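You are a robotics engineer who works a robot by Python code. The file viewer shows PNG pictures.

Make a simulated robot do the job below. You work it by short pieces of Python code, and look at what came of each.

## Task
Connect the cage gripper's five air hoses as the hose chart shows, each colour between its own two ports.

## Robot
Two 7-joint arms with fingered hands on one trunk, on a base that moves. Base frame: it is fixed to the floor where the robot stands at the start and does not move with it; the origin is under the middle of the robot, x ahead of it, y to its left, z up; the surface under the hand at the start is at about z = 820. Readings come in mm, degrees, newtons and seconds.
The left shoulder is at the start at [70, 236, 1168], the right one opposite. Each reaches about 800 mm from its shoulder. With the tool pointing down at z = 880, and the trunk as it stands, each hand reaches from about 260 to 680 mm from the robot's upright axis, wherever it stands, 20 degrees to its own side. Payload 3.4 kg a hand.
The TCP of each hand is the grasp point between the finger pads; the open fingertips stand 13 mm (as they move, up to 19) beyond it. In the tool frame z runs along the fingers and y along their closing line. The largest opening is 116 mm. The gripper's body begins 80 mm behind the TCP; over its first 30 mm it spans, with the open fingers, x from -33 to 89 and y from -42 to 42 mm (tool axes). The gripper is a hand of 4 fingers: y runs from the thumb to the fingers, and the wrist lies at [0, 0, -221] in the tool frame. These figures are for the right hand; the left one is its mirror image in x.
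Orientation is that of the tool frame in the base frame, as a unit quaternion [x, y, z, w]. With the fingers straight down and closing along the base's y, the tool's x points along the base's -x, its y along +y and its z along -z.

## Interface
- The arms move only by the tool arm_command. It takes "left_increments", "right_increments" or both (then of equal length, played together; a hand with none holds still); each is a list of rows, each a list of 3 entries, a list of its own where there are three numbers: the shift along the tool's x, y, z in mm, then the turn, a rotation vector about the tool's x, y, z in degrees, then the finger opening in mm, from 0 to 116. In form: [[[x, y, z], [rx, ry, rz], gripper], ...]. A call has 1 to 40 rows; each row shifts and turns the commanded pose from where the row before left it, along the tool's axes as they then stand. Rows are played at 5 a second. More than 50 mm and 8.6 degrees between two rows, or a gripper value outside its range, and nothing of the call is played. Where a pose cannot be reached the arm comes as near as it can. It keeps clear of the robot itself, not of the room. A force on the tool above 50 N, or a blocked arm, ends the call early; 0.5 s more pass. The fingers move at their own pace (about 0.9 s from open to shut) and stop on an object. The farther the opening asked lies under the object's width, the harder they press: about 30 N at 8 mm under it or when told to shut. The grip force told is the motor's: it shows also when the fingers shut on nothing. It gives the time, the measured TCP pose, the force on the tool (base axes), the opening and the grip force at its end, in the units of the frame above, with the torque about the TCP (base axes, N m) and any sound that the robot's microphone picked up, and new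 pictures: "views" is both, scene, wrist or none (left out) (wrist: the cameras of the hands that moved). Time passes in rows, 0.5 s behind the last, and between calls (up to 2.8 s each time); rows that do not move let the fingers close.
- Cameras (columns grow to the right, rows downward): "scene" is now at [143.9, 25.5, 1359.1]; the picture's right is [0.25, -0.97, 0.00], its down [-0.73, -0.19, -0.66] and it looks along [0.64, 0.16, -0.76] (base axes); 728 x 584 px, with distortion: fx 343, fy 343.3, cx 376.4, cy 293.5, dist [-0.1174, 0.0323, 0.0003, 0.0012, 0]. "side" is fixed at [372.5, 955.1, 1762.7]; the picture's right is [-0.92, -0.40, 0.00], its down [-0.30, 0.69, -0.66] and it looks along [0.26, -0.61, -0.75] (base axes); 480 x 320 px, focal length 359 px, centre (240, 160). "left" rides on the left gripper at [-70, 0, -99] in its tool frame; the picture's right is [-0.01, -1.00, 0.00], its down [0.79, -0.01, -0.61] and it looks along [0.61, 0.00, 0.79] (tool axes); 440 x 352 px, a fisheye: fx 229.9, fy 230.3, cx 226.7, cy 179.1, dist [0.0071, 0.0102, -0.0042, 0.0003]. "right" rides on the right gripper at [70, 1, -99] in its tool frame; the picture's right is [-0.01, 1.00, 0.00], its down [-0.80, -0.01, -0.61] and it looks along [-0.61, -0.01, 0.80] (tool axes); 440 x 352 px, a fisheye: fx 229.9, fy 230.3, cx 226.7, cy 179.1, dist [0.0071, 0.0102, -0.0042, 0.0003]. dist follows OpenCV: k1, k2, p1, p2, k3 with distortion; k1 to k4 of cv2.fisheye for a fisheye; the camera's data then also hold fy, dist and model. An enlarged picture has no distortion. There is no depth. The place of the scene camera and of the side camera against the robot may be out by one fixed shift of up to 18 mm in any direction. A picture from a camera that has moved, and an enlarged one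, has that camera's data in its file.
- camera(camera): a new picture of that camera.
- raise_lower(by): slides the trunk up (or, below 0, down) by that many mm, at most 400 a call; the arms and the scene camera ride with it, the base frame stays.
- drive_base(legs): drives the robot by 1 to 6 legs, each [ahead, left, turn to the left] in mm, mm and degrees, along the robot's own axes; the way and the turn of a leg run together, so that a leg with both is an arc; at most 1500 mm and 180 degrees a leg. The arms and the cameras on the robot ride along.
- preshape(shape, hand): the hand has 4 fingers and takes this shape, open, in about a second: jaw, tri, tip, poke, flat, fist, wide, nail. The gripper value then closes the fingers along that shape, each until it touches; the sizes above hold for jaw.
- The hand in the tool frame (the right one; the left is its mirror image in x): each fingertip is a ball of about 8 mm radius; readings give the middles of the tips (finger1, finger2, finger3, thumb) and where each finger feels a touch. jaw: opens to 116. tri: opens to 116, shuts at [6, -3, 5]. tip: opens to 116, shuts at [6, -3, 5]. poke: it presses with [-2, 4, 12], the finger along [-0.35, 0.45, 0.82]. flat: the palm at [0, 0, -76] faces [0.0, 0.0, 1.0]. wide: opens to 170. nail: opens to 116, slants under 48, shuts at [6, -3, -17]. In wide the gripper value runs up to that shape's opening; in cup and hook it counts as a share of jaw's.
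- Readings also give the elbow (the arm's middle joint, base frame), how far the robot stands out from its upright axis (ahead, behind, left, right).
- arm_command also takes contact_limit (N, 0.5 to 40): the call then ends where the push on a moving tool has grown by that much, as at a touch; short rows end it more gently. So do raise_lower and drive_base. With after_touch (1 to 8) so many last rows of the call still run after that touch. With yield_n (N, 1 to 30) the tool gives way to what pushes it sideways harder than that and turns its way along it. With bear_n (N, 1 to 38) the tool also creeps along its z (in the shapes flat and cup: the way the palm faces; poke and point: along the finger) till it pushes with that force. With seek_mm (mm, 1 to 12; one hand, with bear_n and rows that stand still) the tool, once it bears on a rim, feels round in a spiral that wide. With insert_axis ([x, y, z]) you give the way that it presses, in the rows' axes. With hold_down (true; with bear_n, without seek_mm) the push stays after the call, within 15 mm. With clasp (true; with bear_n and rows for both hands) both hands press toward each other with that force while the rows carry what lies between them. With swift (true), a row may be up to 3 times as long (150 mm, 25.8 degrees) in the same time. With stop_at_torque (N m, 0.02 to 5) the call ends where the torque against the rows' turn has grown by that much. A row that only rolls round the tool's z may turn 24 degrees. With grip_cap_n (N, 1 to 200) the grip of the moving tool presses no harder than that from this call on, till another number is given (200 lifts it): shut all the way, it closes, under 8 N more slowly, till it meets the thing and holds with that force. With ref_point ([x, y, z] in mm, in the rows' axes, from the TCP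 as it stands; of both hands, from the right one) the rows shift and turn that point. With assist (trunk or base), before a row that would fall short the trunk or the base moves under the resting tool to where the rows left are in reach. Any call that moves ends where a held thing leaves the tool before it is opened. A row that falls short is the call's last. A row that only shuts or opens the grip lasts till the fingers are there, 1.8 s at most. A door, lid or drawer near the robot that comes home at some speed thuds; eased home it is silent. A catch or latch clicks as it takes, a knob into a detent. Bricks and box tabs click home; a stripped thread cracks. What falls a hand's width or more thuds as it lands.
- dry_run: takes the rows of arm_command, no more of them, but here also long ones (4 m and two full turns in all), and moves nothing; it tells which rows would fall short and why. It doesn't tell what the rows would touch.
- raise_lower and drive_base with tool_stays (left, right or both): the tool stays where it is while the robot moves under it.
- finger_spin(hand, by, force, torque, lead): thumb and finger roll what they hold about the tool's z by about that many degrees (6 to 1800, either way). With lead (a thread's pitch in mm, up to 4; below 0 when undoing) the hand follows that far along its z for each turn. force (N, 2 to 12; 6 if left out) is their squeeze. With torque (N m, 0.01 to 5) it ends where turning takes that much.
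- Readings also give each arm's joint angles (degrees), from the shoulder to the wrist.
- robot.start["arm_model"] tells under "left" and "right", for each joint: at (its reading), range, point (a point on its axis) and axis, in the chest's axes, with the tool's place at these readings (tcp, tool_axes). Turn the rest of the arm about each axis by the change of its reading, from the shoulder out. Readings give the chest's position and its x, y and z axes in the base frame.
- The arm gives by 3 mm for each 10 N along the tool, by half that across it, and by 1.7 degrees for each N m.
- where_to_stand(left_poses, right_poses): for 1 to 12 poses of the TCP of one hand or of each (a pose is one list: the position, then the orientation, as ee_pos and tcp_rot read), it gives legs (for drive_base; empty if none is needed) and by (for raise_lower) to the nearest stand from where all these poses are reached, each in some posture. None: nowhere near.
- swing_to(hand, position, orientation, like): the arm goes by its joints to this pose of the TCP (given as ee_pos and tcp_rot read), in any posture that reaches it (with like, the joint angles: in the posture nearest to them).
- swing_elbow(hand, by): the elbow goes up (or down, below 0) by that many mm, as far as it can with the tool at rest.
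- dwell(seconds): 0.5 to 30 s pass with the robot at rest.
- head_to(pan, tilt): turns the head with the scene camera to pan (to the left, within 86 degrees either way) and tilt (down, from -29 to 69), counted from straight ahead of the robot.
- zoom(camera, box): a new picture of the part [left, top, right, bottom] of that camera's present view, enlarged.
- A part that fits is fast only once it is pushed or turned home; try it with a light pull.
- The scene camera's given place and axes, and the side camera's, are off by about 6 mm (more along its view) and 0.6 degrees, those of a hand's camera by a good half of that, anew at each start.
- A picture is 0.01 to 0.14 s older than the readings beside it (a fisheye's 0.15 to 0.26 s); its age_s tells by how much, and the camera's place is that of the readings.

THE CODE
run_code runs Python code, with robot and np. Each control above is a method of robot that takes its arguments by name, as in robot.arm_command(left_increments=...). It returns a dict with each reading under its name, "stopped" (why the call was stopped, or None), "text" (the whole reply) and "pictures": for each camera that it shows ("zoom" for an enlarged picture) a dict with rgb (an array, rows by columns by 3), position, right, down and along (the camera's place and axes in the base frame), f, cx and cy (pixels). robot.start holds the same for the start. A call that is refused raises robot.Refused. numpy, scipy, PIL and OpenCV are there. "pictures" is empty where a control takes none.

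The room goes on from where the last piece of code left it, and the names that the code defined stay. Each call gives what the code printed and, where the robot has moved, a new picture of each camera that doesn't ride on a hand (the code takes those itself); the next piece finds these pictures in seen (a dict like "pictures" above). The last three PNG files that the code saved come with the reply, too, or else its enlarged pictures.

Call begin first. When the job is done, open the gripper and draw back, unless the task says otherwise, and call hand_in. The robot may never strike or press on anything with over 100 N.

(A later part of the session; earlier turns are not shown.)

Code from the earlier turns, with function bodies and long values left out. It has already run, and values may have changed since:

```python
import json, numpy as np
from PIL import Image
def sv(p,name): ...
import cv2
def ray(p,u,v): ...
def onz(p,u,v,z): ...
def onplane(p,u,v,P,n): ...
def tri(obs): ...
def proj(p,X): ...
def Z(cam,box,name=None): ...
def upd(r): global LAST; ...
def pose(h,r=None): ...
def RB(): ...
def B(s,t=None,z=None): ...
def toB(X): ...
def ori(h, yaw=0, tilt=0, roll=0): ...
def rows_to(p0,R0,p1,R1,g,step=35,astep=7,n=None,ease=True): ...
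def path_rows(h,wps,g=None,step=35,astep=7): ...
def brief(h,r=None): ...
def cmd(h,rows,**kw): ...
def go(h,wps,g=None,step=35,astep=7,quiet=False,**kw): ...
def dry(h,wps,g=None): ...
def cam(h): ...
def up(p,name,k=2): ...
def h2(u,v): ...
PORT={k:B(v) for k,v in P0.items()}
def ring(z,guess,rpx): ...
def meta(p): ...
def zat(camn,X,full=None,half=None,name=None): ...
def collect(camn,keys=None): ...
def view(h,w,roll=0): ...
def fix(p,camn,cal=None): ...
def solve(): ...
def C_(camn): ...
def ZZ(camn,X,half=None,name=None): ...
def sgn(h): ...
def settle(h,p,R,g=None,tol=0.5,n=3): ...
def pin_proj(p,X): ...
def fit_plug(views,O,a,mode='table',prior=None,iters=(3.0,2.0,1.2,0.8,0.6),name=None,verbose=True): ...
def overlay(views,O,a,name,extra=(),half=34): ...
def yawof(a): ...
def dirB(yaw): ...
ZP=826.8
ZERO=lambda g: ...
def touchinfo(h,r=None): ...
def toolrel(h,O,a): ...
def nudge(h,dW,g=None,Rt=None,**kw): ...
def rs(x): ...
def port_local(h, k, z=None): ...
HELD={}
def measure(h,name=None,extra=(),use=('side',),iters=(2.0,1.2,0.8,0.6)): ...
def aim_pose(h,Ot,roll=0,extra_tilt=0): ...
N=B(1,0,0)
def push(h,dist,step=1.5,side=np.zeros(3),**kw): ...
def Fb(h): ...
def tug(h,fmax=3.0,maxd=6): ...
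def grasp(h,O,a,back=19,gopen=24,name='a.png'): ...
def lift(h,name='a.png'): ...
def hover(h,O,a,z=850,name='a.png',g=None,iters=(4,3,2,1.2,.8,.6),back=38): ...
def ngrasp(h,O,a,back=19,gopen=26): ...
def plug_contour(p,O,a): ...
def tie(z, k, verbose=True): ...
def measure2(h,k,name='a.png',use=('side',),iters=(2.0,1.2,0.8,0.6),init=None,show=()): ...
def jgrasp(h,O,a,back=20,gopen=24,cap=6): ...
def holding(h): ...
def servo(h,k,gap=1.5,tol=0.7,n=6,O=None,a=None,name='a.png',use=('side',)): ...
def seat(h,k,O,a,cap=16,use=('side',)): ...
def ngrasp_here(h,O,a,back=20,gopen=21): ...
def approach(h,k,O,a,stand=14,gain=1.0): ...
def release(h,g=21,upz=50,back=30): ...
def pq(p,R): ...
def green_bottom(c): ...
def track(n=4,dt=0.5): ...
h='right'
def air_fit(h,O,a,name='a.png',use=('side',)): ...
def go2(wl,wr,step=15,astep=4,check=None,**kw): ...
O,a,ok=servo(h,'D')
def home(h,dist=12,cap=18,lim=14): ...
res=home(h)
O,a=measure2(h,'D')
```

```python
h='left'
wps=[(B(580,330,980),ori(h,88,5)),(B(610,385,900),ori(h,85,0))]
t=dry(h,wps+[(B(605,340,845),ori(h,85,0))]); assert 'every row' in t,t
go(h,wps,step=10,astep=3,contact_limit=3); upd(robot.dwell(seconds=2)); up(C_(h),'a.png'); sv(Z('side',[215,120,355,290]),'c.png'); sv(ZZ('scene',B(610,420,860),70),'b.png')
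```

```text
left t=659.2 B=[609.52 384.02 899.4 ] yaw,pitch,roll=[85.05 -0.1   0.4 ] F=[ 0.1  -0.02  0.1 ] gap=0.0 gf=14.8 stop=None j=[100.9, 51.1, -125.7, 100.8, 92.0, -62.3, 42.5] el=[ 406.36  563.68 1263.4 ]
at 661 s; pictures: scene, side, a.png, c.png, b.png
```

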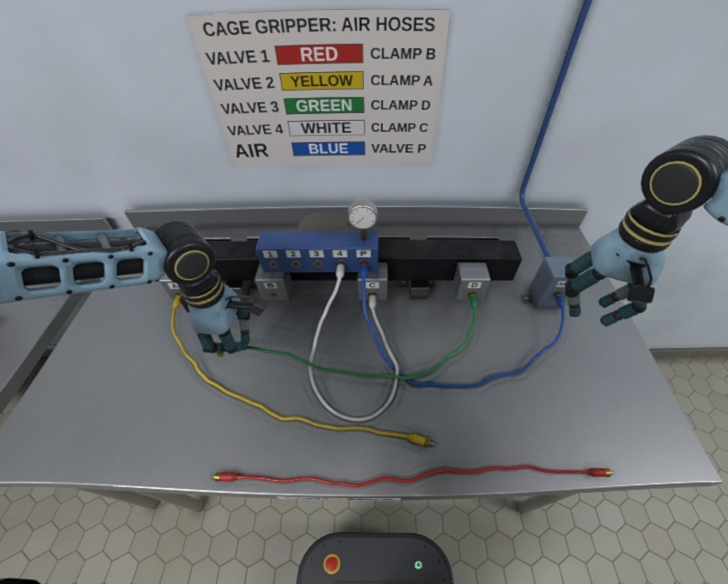

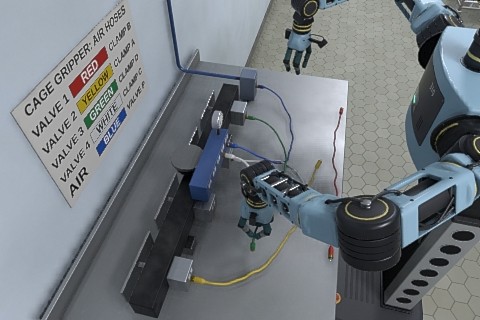

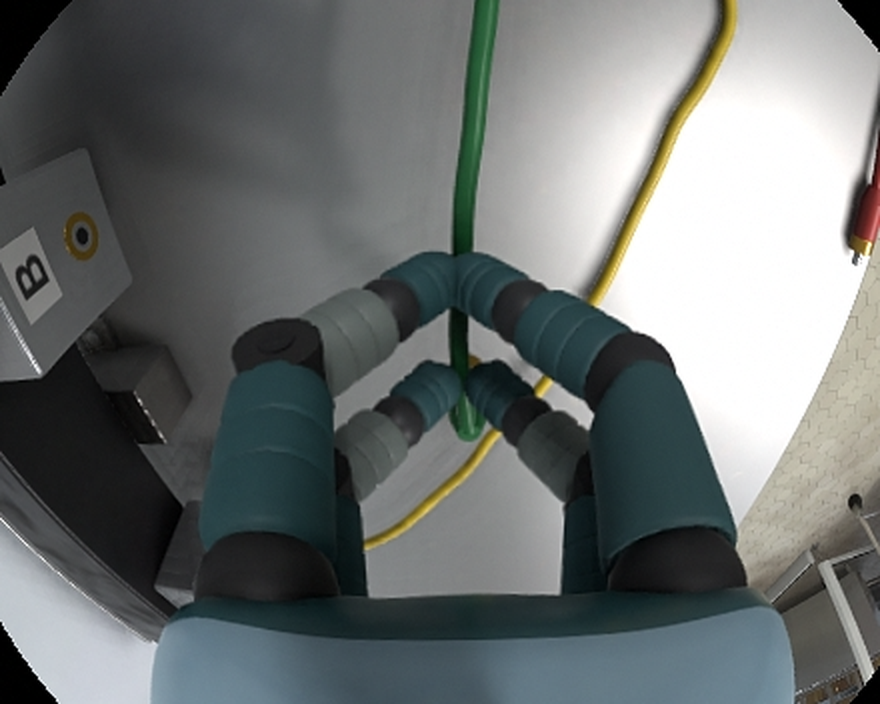

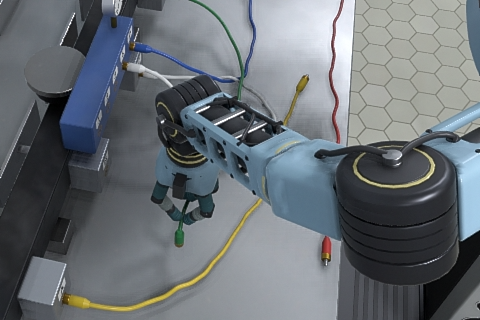

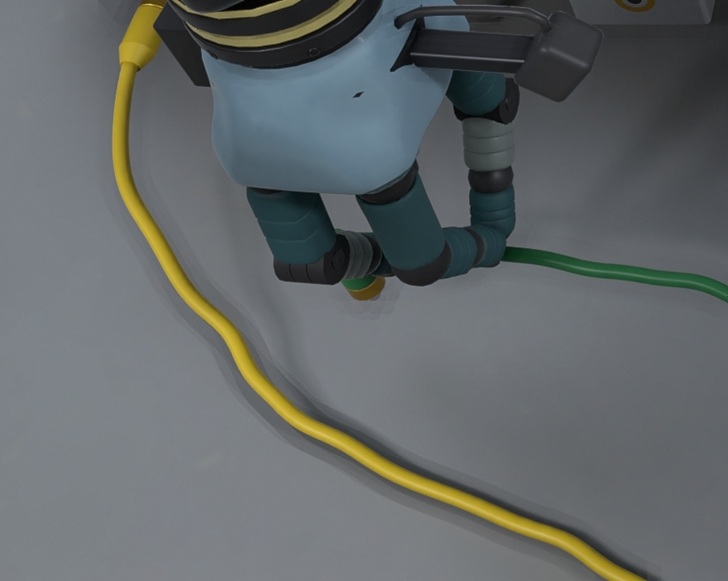

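```python
rows=[[[-b,0,d],[0,0,0],0] for b,d in [(0,8),(0,8),(2,3),(3,3),(6,1.5),(6,2),(6,2.5),(6,3.5),(6,4),(5,5),(5,5),(4,5),(3,5),(2,4)]]
r=cmd(h,rows,contact_limit=3); print(brief(h)[:150])
cmd(h,[ZERO(30)]*3); upd(robot.dwell(seconds=1)); up(C_(h),'a.png')
p,R=pose(h); go(h,[(p+[0,0,30],R)],step=10)
r=upd(robot.preshape(shape='nail',hand=h)); cmd(h,[ZERO(30)]*2,grip_cap_n=200); upd(robot.dwell(seconds=0.5)); pl=C_(h); up(pl,'b.png')
```

```text
left t=665.4 B=[606.47 331.05 838.5 ] yaw,pitch,roll=[85.05 -0.18  0.32] F=[0.83 0.67 0.1 ] gap=0.0 gf=15.0 stop=None j=[89.0, 41.3, -121.5, 95.1, 85.
left t=669.1 B=[605.61 331.91 869.6 ] yaw,pitch,roll=[85.05 -0.18  0.32] F=[ 0.08 -0.72 -0.1 ] gap=31.8 gf=0.0 stop=None j=[93.3, 43.2, -121.4, 98.9, 87.8, -61.1, 51.1] el=[ 431.55  535.84 1241.7 ]
at 673 s; pictures: scene, side, a.png, b.png
```

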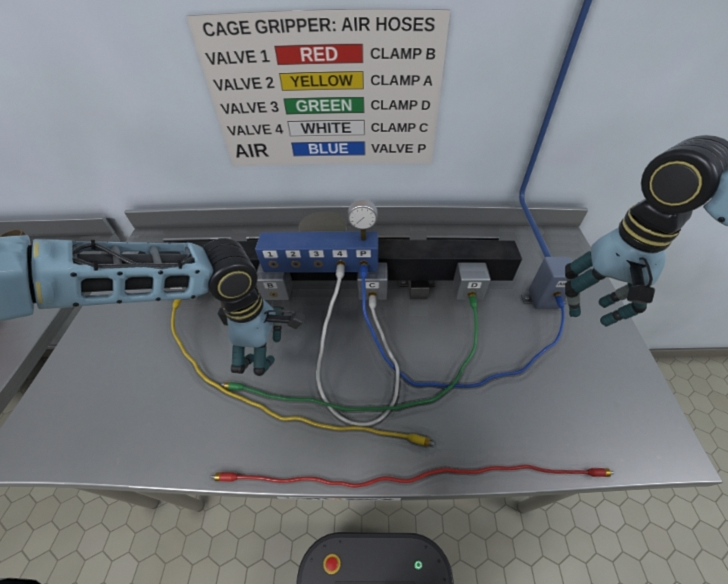

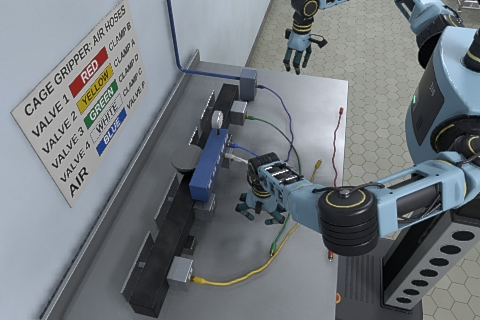

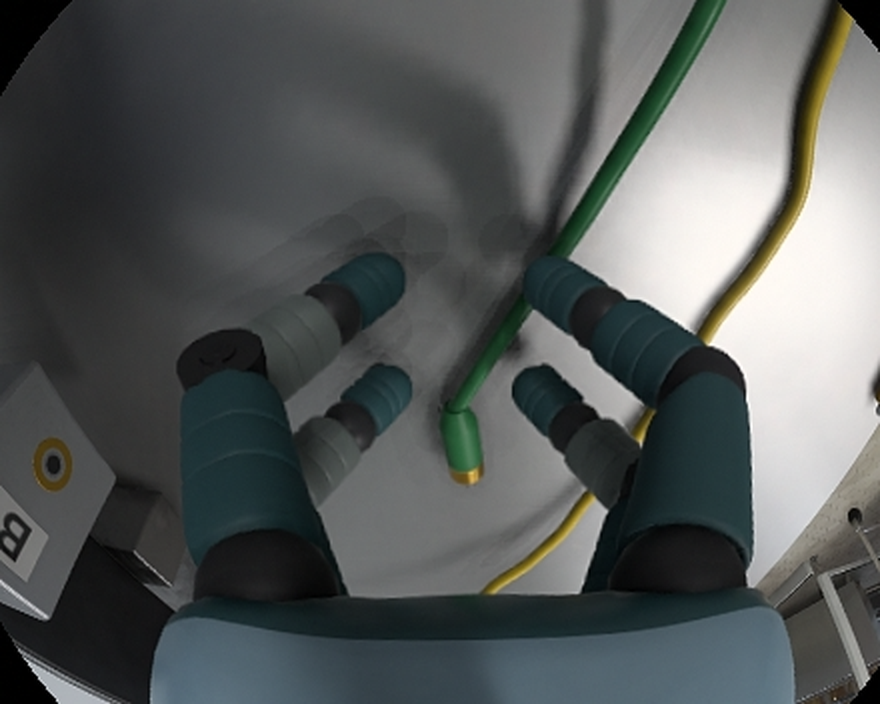

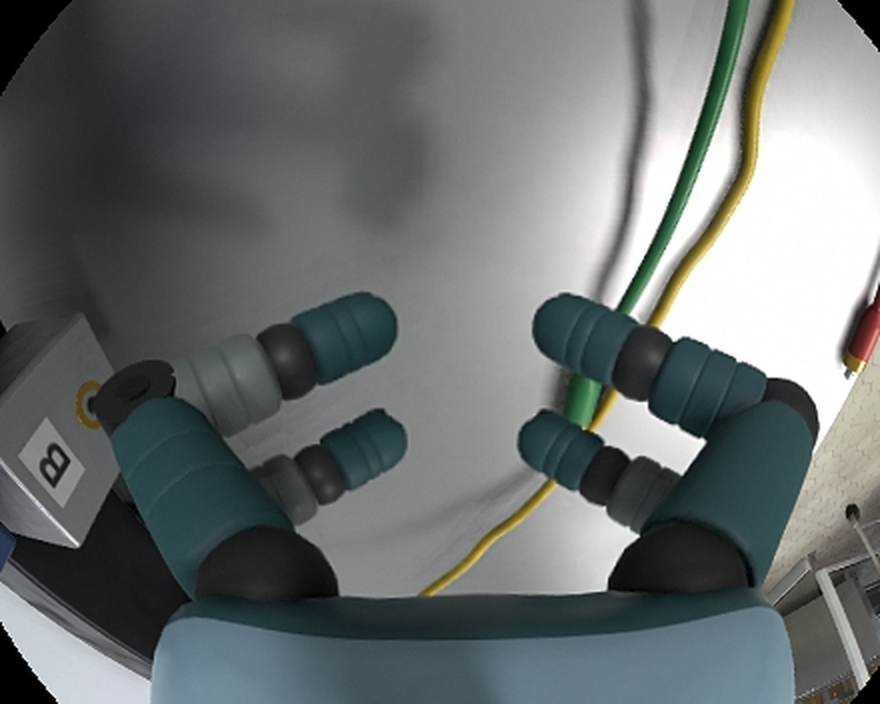

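```python
go(h,[(B(555,350,880),ori(h,80))],step=12); upd(robot.dwell(seconds=0.5)); pl=C_(h); up(pl,'b.png')
def ortho(p,c,half=70,z=ZP,k=6,name='a.png'):
    n=int(2*half*k); jj,ii=np.meshgrid(np.arange(n),np.arange(n))
    s_=c[0]+half-ii/k; t_=c[1]+half-jj/k
    X=np.stack([s_.ravel(),t_.ravel(),np.full(n*n,z)],1)@RB().T
    q=pin_proj(p,X) if 'dist' not in p else proj(p,X)
    im=cv2.remap(p['rgb'],q[:,0].reshape(n,n).astype(np.float32),q[:,1].reshape(n,n).astype(np.float32),cv2.INTER_CUBIC); im=np.ascontiguousarray(im)
    for s0 in range(int(np.ceil((c[0]-half)/20)*20),int(c[0]+half),20):
        y=int((c[0]+half-s0)*k); cv2.line(im,(0,y),(12,y),(255,0,255)); cv2.putText(im,str(s0),(14,y+4),0,0.45,(255,0,255))
        for t0 in range(int(np.ceil((c[1]-half)/20)*20),int(c[1]+half),20):
            x=int((c[1]+half-t0)*k); cv2.circle(im,(x,y),1,(255,0,255),-1); cv2.putText(im,str(t0),(x-14,14),0,0.45,(255,0,255))
    Image.fromarray(im).save(name)
ortho(ZZ(h,B(550,360,ZP),130),(550,360),half=75,z=825)
```

```text
left t=674.3 B=[554.48 349.56 881.5 ] yaw,pitch,roll=[80.11  0.08 -0.41] F=[ 0.05  0.3  -0.2 ] gap=29.3 gf=0.1 stop=None j=[96.3, 53.7, -123.8, 113.6, 80.9, -61.8, 51.7] el=[ 396.08  572.28 1249.9 ]
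at 675 s; pictures: scene, side, b.png, a.png
```

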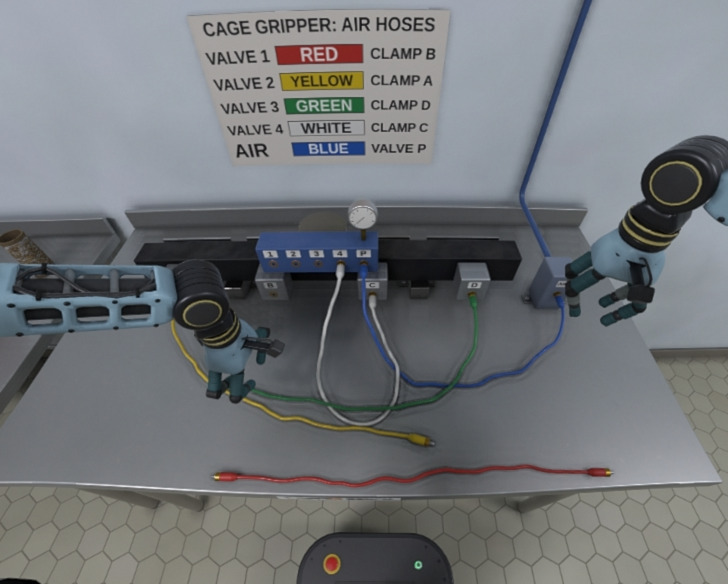

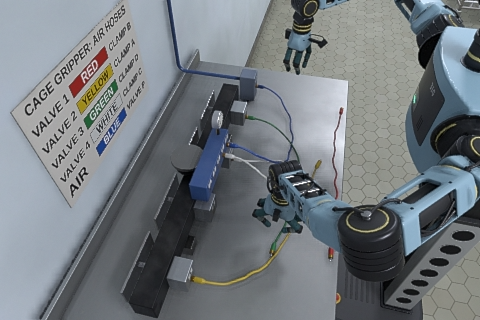

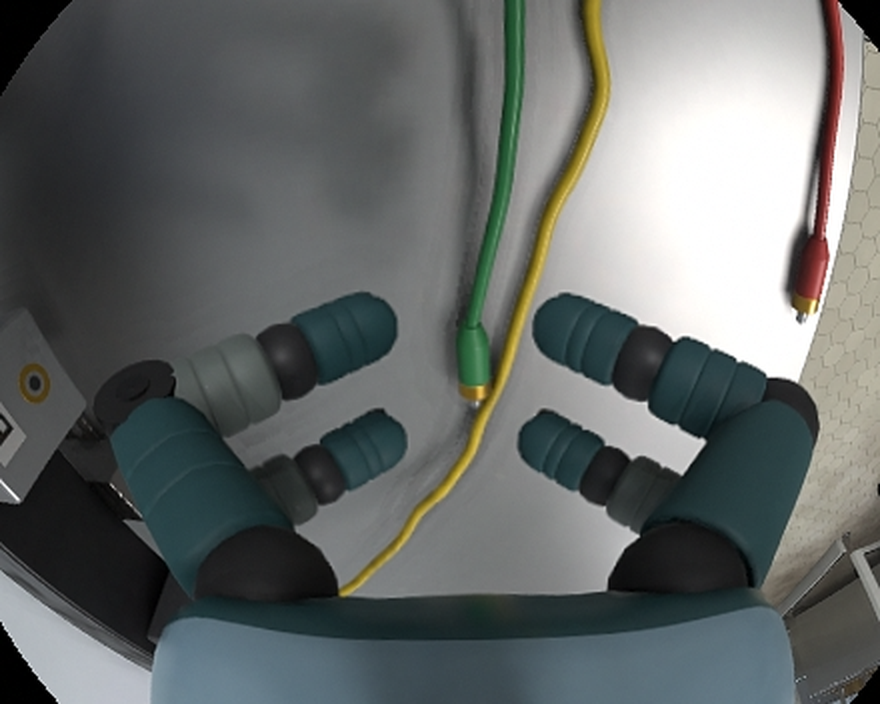

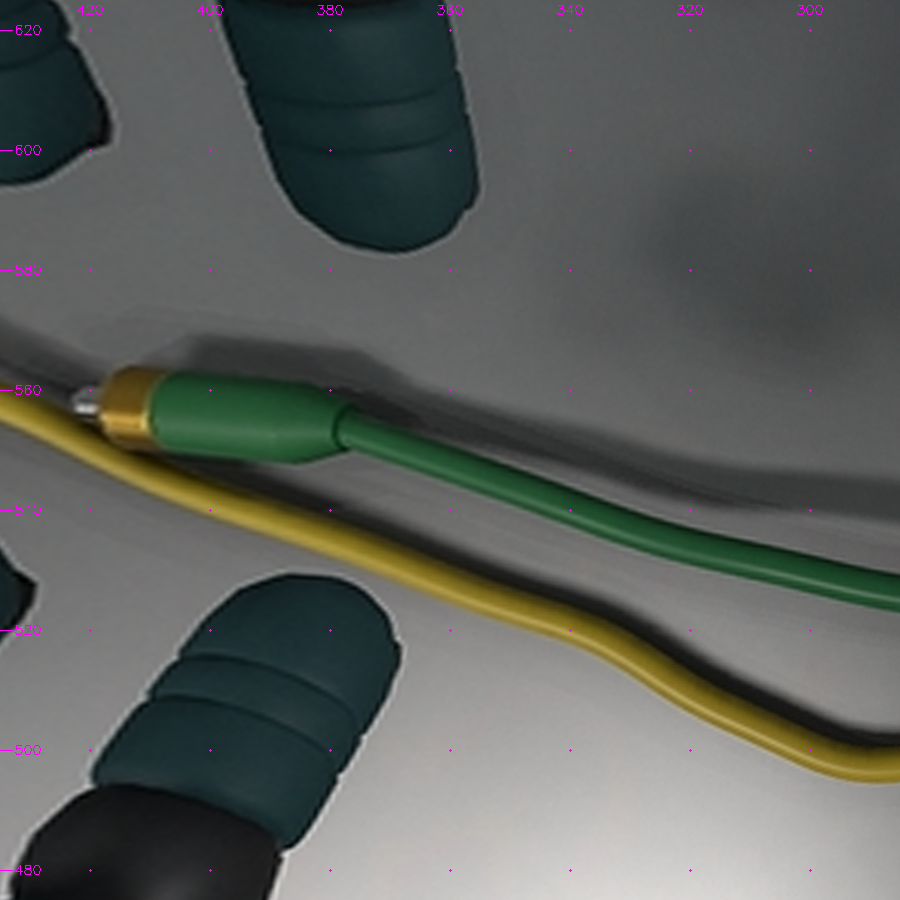

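```python
O,a=fit_plug([ZZ(h,B(556,400,ZP),45)],B(557,413,ZP),dirB(86),iters=(4,3,2,1.2,.8,.6)); print(toB(O),yawof(a))
Rg=ori(h,76); pinch=O-20*a; tcp=pinch-19*dirB(76); tcp[2]=820.5
go(h,[(tcp+[0,0,18],Rg)],g=28,step=10,quiet=True); go(h,[(tcp,Rg)],step=3,contact_limit=2.5); up(C_(h),'a.png')
p,R=pose(h); go(h,[(B(toB(p)+[42,-9,0]),ori(h,68))],step=4,astep=2,contact_limit=4); upd(robot.dwell(seconds=0.6))
up(C_(h),'b.png')
```

```text
fit n 71 inliers 68 per view [68]
[556.62 411.22 826.8 ] 84.94019969026085
left t=678.9 B=[551.58 371.38 821.7 ] yaw,pitch,roll=[75.81  0.25  0.07] F=[ 0.34 -0.97  0.5 ] gap=27.7 gf=0.0 stop=None j=[86.9, 52.9, -124.4, 106.4, 76.0, -55.4, 44.7] el=[ 399.15  569.51 1222.1 ]
left t=681.5 B=[594.32 363.22 820.1 ] yaw,pitch,roll=[68.5  -0.36  0.44] F=[-0.1  -0.59  0.2 ] gap=27.7 gf=0.1 stop=None j=[85.4, 46.2, -121.2, 95.9, 81.9, -56.6, 32.1] el=[ 416.67  544.22 1217.9 ]
at 682 s; pictures: scene, side, a.png, b.png
```

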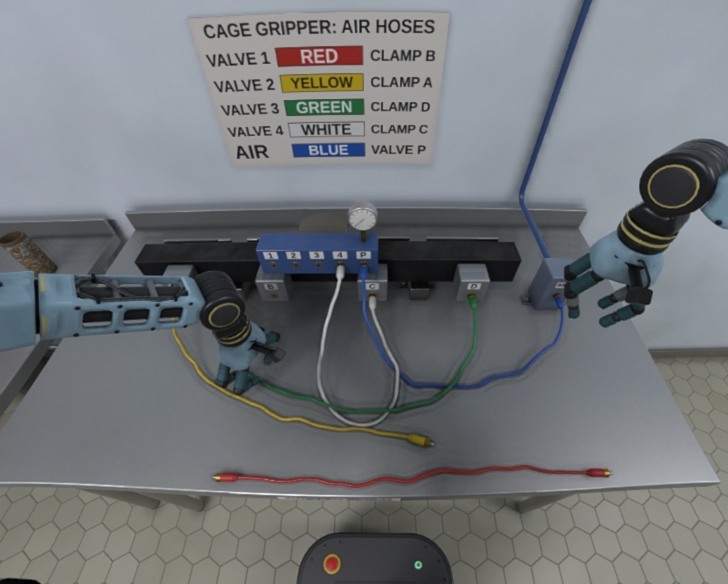

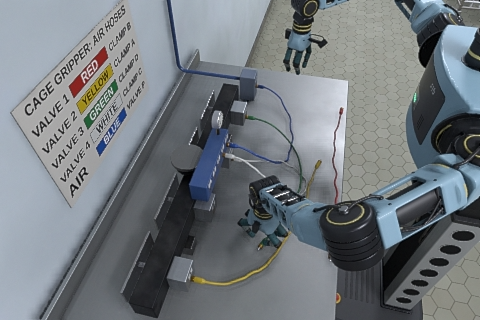

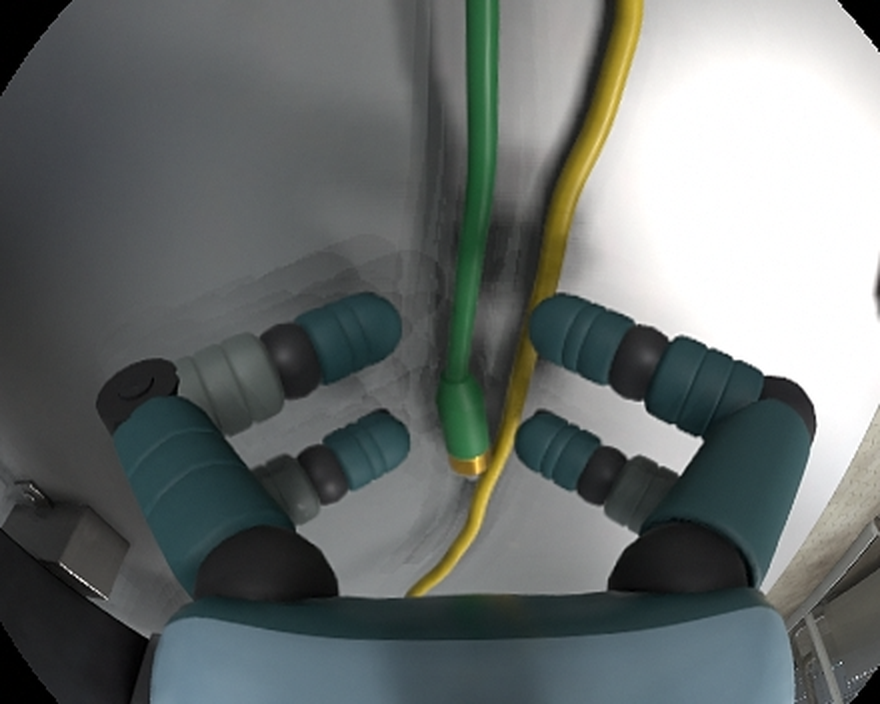

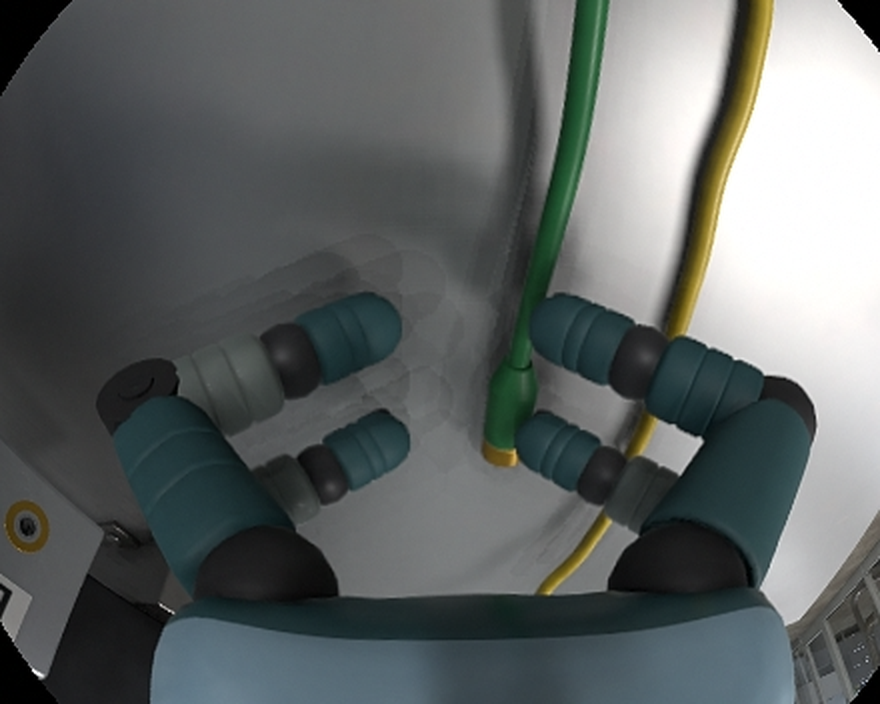

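```python
pl=C_(h); rear=onz(pl,*h2(517,371),ZP+1); fw=onz(pl,*h2(499,452),ZP); a=(fw-rear); a[2]=0; a/=np.linalg.norm(a); O=rear+36*a; O[2]=ZP
O,a=fit_plug([ZZ(h,O-12*a,45)],O,a,name='a.png',iters=(4,3,2,1.2,.8,.6)); print(toB(O),yawof(a),toolrel(h,O,a))
Rg=ori(h,yawof(a)); lat=np.cross([0,0,1],a); tcp=O-39*a-lat*10; tcp[2]=815
print(toB(tcp),toB(pose(h)[0]))
go(h,[(tcp,Rg)],g=24,step=3,astep=2,contact_limit=3); upd(robot.dwell(seconds=0.6))
O=O-lat*5
O,a=fit_plug([ZZ(h,O-12*a,45)],O,a,name='a.png',iters=(5,4,3,2,1.2,.8,.6)); print(toB(O),yawof(a),toolrel(h,O,a)); up(C_(h),'b.png')
```

```text
fit n 53 inliers 48 per view [48]
[595.84 401.78 826.8 ] 66.9281233904525 (array([ 36.41, -12.62,  -6.35]), array([1.  , 0.03, 0.01]))
[589.76 361.98 815.  ] [594.24 363.34 820.1 ]
left t=683.4 B=[588.86 361.63 815.5 ] yaw,pitch,roll=[66.62  0.14 -0.18] F=[-0.01  0.51  0.  ] gap=23.1 gf=0.0 stop=None j=[84.8, 46.9, -121.4, 96.7, 81.0, -55.3, 30.8] el=[ 415.48  548.49 1214.7 ]
  fit n 70 inliers 65 per view [65]
[601.61 396.76 826.79] 61.77991619135615 (array([ 37.37,  -2.64, -11.69]), array([ 1.  ,  0.08, -0.  ]))
at 684 s; pictures: scene, side, a.png, b.png
```

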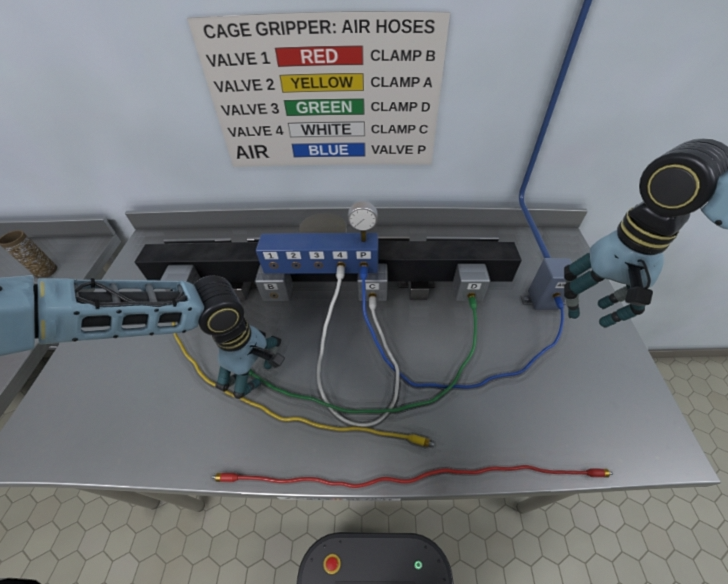

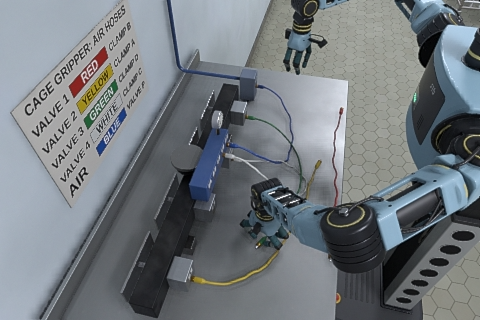

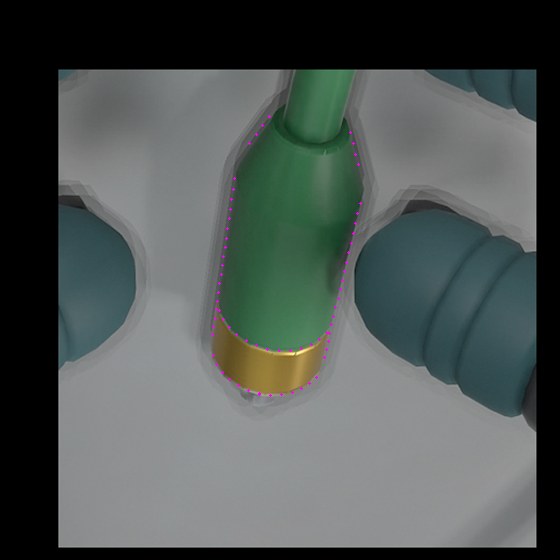

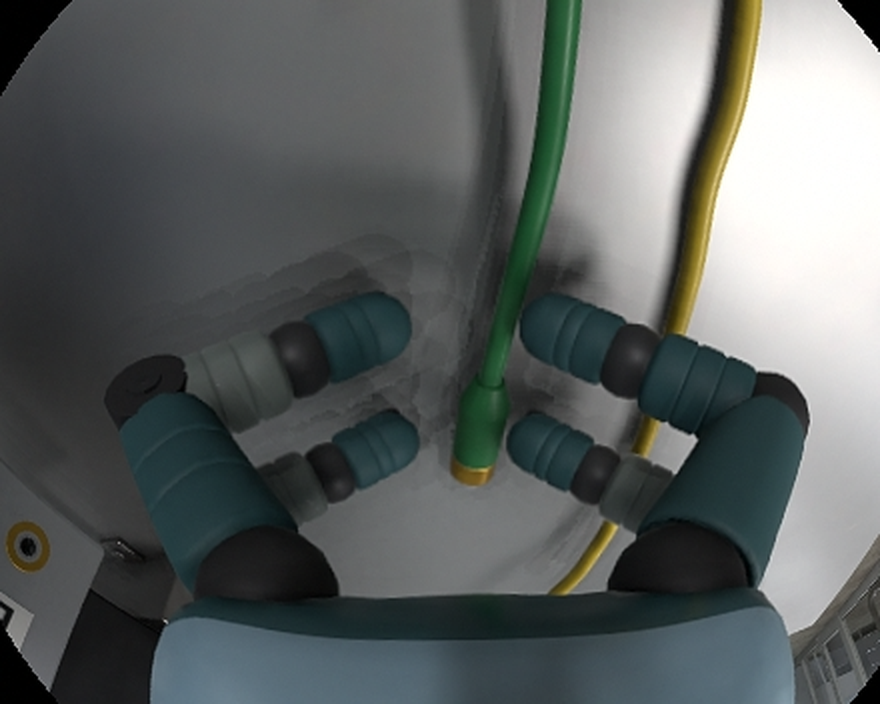

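```python
def nclose(h,O,a,gopen=23):
    r=cmd(h,[ZERO(gopen)]*7,bear_n=3); print(' ',brief(h)[:125]); print('  ',touchinfo(h))
    r=cmd(h,[ZERO(0)]*7,bear_n=3,grip_cap_n=6); print('  ',r[h+'_grasp_force'],touchinfo(h))
    r=cmd(h,[ZERO(0)]*5); print(' ',brief(h)[:125]); print('  ',touchinfo(h))
    o,al=toolrel(h,O,a); HELD[h]=(np.array([o[0],0,o[2]]),np.array([sgn(h),0,0.])); print(HELD[h])
Rg=ori(h,yawof(a)); lat=np.cross([0,0,1],a); tcp=O-39.5*a-lat*4; tcp[2]=815
go(h,[(tcp,Rg)],step=3,astep=2,contact_limit=3)
nclose(h,O,a); lift(h,'b.png')
```

```text
left t=685.2 B=[586.31 360.96 815.4 ] yaw,pitch,roll=[61.88  0.03  0.16] F=[-1.04 -0.73  0.3 ] gap=23.0 gf=0.0 stop=None j=[84.8, 46.9, -121.6, 97.4, 80.5, -55.5, 26.9] el=[ 415.8   549.14 1213.2 ]
  left t=687.2 B=[586.49 360.22 811.4 ] yaw,pitch,roll=[61.88  0.16 -0.03] F=[-0.33  0.12  1.6 ] gap=23.1 gf=0.1 stop=None j=[8
   tips [[-19.3, 18.6, -18.1], [19.4, 19.1, -17.9], [19.0, -20.0, -17.8], [-18.9, -19.3, -17.5]] touch [None, [21.0, 17.3, -8.0], None, [-22.5, -17.7, -7.5]]
   5.7 tips [[-18.8, 9.7, -17.5], [19.1, 11.9, -18.0], [19.1, -12.6, -17.9], [-18.9, -8.9, -16.5]] touch [None, [17.5, 5.9, -16.4], [19.1, -6.2, -16.8], None]
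  left t=689.9 B=[586.77 360.68 811.6 ] yaw,pitch,roll=[61.97  0.    0.  ] F=[-0.43 -0.71  1.66] gap=4.9 gf=5.9 stop=None j=[84
   tips [[-18.8, 9.7, -17.5], [19.1, 11.9, -18.0], [19.1, -12.6, -17.9], [-18.9, -8.9, -16.5]] touch [None, [18.4, 6.1, -16.9], [19.3, -7.4, -17.6], None]
(array([ 38.82,   0.  , -15.19]), array([1., 0., 0.]))
  lifted 5.7 tips [[-18.8, 9.7, -17.5], [19.1, 11.9, -18.0], [19.1, -12.6, -17.9], [-18.9, -8.9, -16.5]] touch [None, [17.8, 5.8, -16.0], [20.0, -6.4, -16.0], None]
  fit n 46 inliers 46 per view [46]
  held (array([ 38.31,  -1.66, -13.48]), array([ 1.  , -0.02,  0.07])) O [603.5  394.14 849.33] a [ 0.45  0.89 -0.07]
at 692 s; pictures: scene, side, b.png
```

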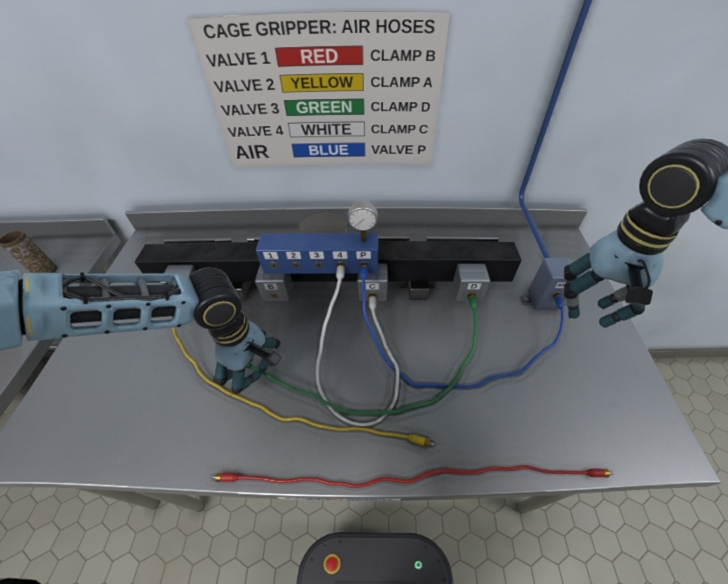

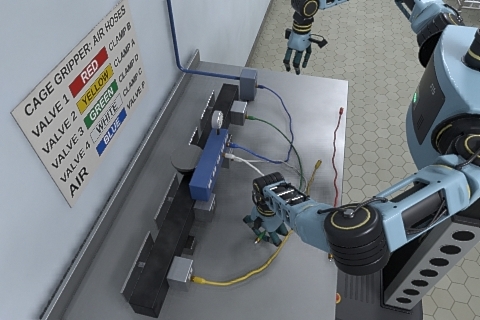

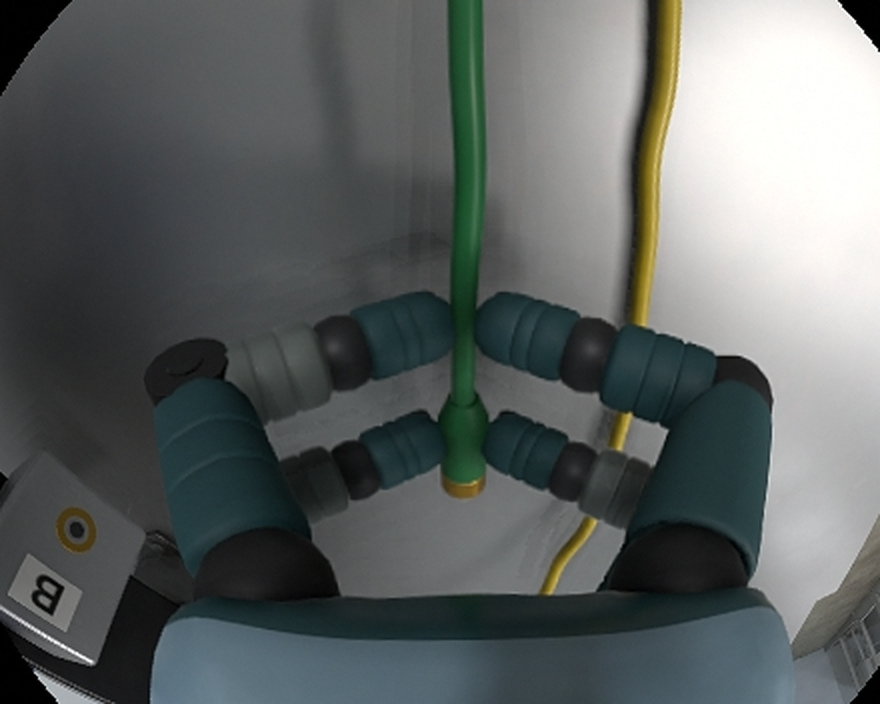

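```python
p1,R1=aim_pose(h,PORT['3']-N*40,roll=-13)
wps=[(B(600,340,900),ori(h,50)),(B(640,280,950),ori(h,20,2,-8)),(p1,R1)]
t=dry(h,wps+[(p1+N*45,R1)]); assert 'every row' in t,t
go(h,wps,step=12,astep=4); upd(robot.dwell(seconds=0.6)); print(touchinfo(h))
O,a=measure2(h,'3',iters=(3,2,1.2,.8,.6),show=('scene',)); up(C_(h),'b.png')
```

```text
left t=696.1 B=[673.33 233.62 937.8 ] yaw,pitch,roll=[ -0.57  -3.82 -12.76] F=[ 0.63  0.09 -0.4 ] gap=4.5 gf=5.7 stop=None j=[89.8, 34.3, -106.4, 86.2, 96.5, -61.1, -40.9] el=[ 456.57  493.62 1241.  ]
tips [[-18.8, 9.7, -17.5], [19.1, 11.9, -18.0], [19.1, -12.6, -17.9], [-18.9, -8.9, -16.5]] touch [None, [17.5, 5.7, -16.4], [18.6, -7.0, -15.4], None]
  ring offset [-0.29  1.35] inl 60 of 60
  fit n 64 inliers 48 per view [40, 8]
  held (array([ 37.27,  -0.86, -15.71]), array([ 0.99, -0.02,  0.15])) a [ 1.   -0.03 -0.09] tip-port [-33.75  -0.14  -1.02]
at 697 s; pictures: scene, side, a.png, b.png
```

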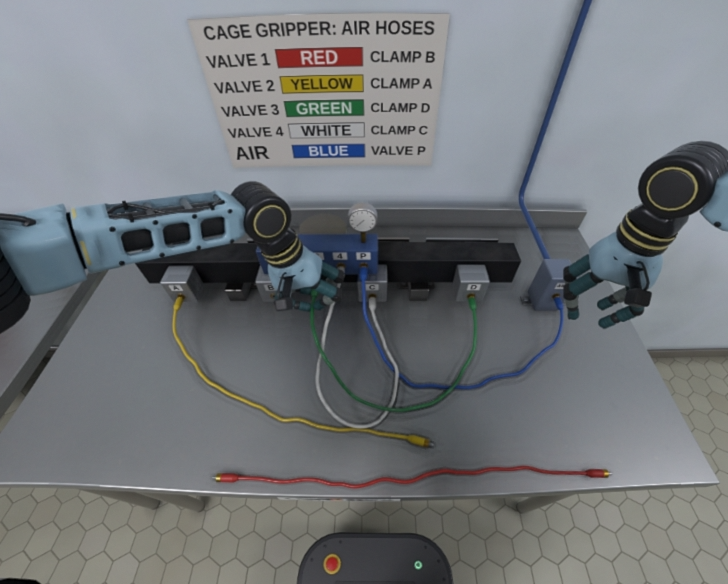

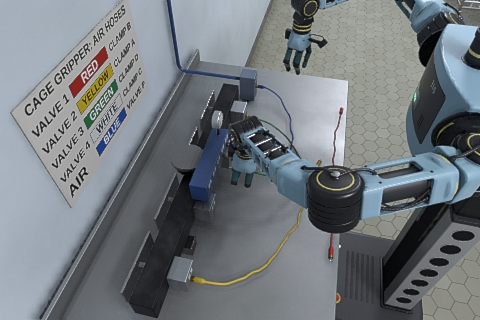

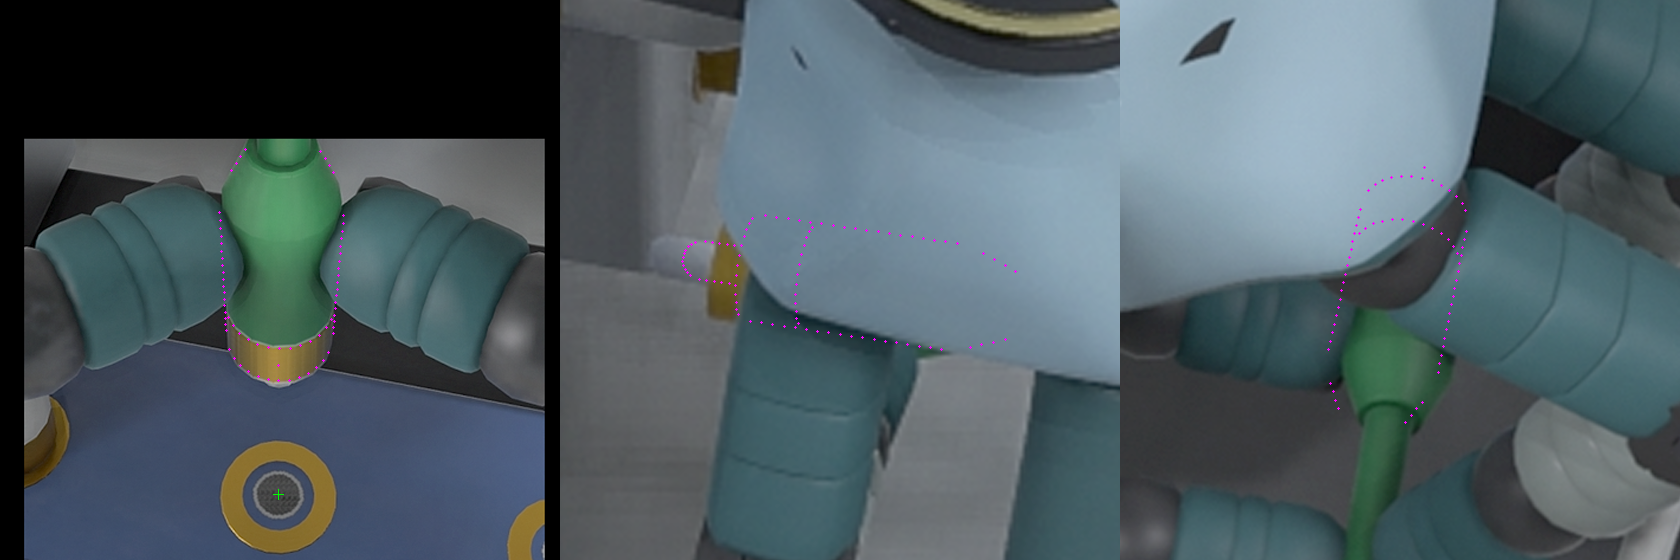

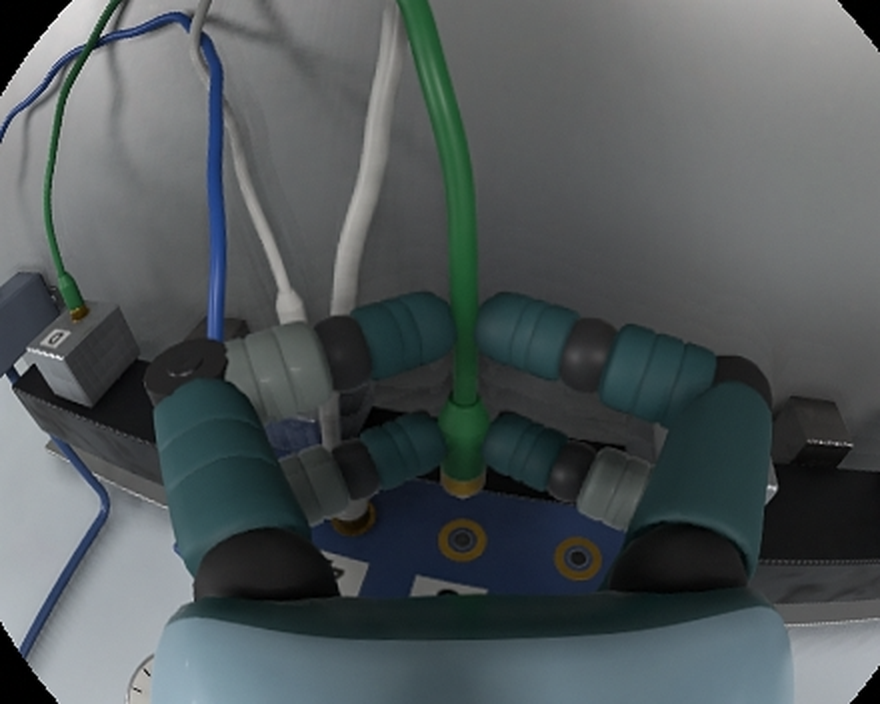

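```python
HELD[h]=(HELD[h][0],np.array([1,-0.02,0.08]))
O,a=measure2(h,'3',init=(3.5,0,-2.3),iters=(1.5,1.2,.8,.6),name='b.png')
approach(h,'3',O,a,gain=0.0,stand=15)
O,a=measure2(h,'3'); 
```

```text
ring offset [-0.32  1.34] inl 60 of 60
  fit n 78 inliers 58 per view [40, 18]
  held (array([ 41.02,  -0.96, -13.91]), array([ 1.  , -0.02,  0.07])) a [ 1.   -0.01 -0.  ] tip-port [-29.86  -0.29  -1.81]
  stop: None
left t=698.9 B=[697.41 233.18 938.5 ] yaw,pitch,roll=[ -0.44  -3.93 -12.66] F=[ 0.09 -0.09 -0.2 ] gap=4.5 gf=6.2 stop=None j=[88.6 tips [[-18.8, 9.7, -17.5], [19.1, 11.9, -18.0], [19.1, -12.6, -17.9], [-18.9, -8.9, -16.5]] touch [None, [17.9, 5.9, -16.2], [18.7, -7.0, -15.9], None]
  ring offset [ 0.46 -0.13] inl 48 of 54
  fit n 76 inliers 61 per view [32, 29]
  held (array([ 40.88,  -2.42, -13.22]), array([ 1.  , -0.02,  0.05])) a [1.   0.   0.01] tip-port [-6.07 -0.14 -0.28]
at 699 s; pictures: scene, side, b.png, a.png
```

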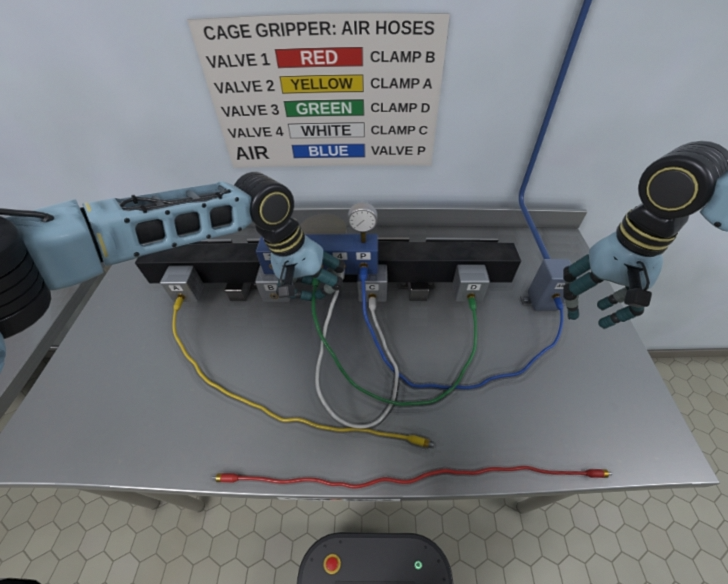

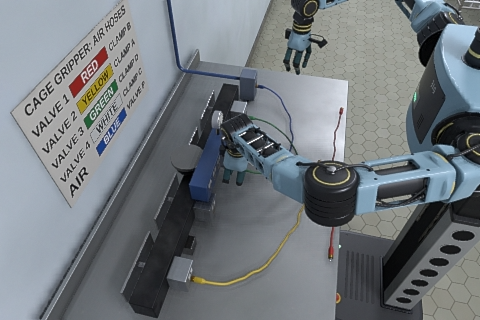

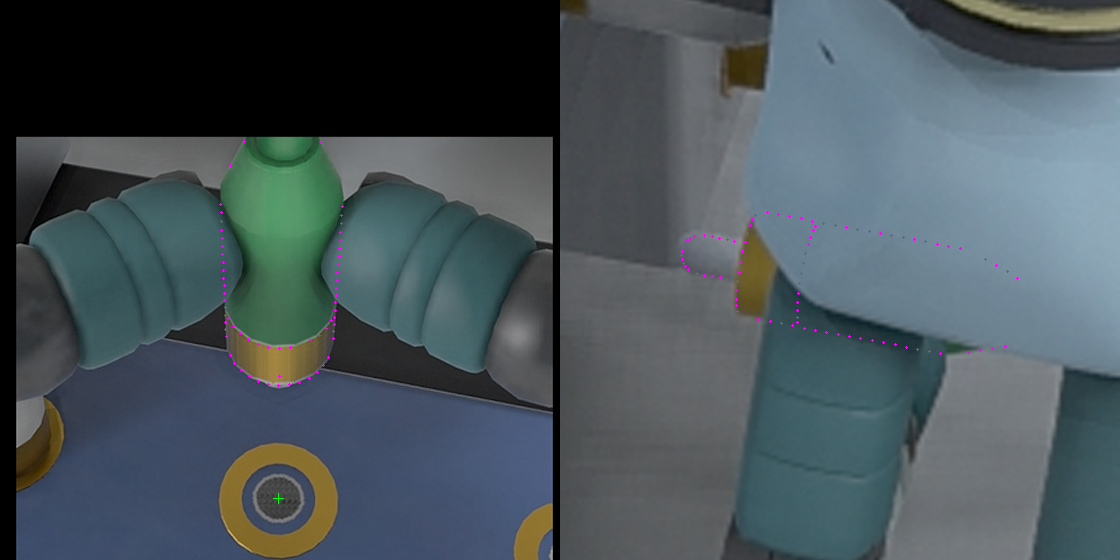

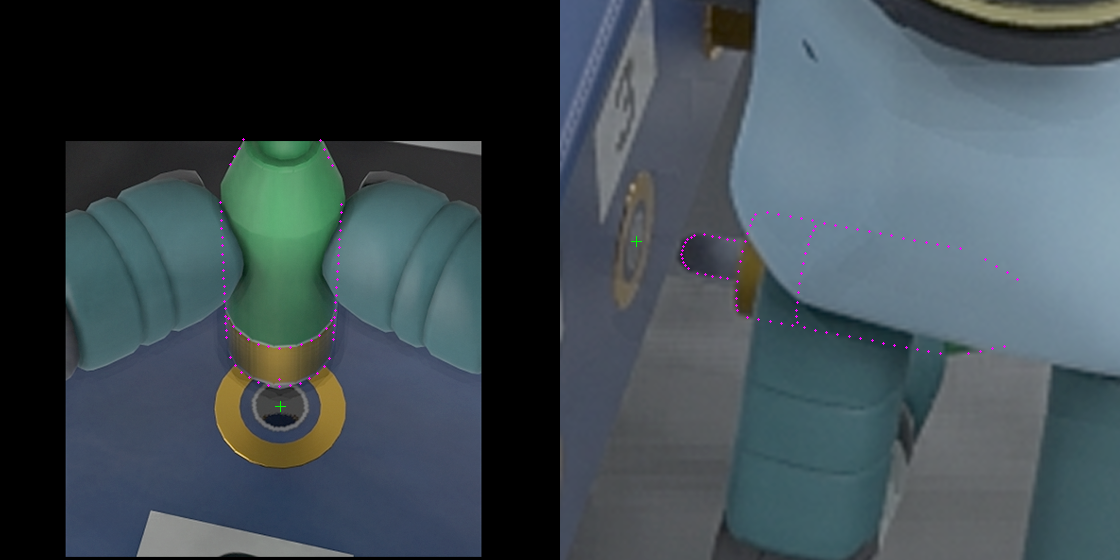

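```python
O,a,ok=servo(h,'3',O=O,a=a,name='b.png'); print(ok,touchinfo(h))
res=None
if ok:
    res=seat(h,'3',O,a); print(res)
    upd(robot.dwell(seconds=0.5)); print(Fb(h))
    O,a=measure2(h,'3')
```

```text
ring offset [0.08 0.67] inl 43 of 53
  fit n 79 inliers 67 per view [39, 28]
  held (array([ 40.49,  -0.93, -12.36]), array([ 1.  , -0.01,  0.04])) a [ 1.   -0.    0.03] tip-port [-2.82  0.18  0.18]
True tips [[-18.8, 9.7, -17.5], [19.1, 11.9, -18.0], [19.1, -12.6, -17.9], [-18.9, -8.9, -16.5]] touch [None, [18.2, 5.6, -15.5], [18.8, -6.5, -15.9], None]
  O now [745.93 236.49 952.36] F [-1.36  0.34  0.7 ] stop stopped in row 7 (left hand): the force on the tool changed by as much
  depth 2.7656930133389643 15.9 tips [[-19.3, 9.6, -17.4], [18.5, 11.0, -18.7], [18.8, -12.2, -18.6], [-19.2, -9.1, -18.0]] touch [None, [18.2, 6.1, -16.9], [18.2, -6.9, -15.4], None]
  !! heard: snap
  O now [753.78 236.14 954.96] F [-10.89   1.59   0.2 ] stop 
   snap left t=705.7 B=[714.2  232.79 940.3 ] yaw,pitch,roll=[ -0.43  -4.03 -12.79] F=[-10.89   1.59   0.2 ] gap=4.3 gf=15.9 stop=None j=[ tips [[-19.3, 9.6, -17.4], [18.5, 11.0, -18.7], [18.8, -12.2, -18.6], [-19.2, -9.1, -18.0]] touch [None, [18.5, 4.5, -16.8], [19.3, -6.8, -15.5], None]
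snap
[-11.43   1.32   0.34]
  ring offset [-0.58 -0.6 ] inl 34 of 36
  fit n 72 inliers 49 per view [37, 12]
  held (array([ 41.6 ,  -2.44, -13.66]), array([ 0.97, -0.04, -0.25])) a [0.95 0.09 0.3 ] tip-port [11.01  1.44  5.14]
at 706 s; pictures: scene, side, b.png, a.png
```

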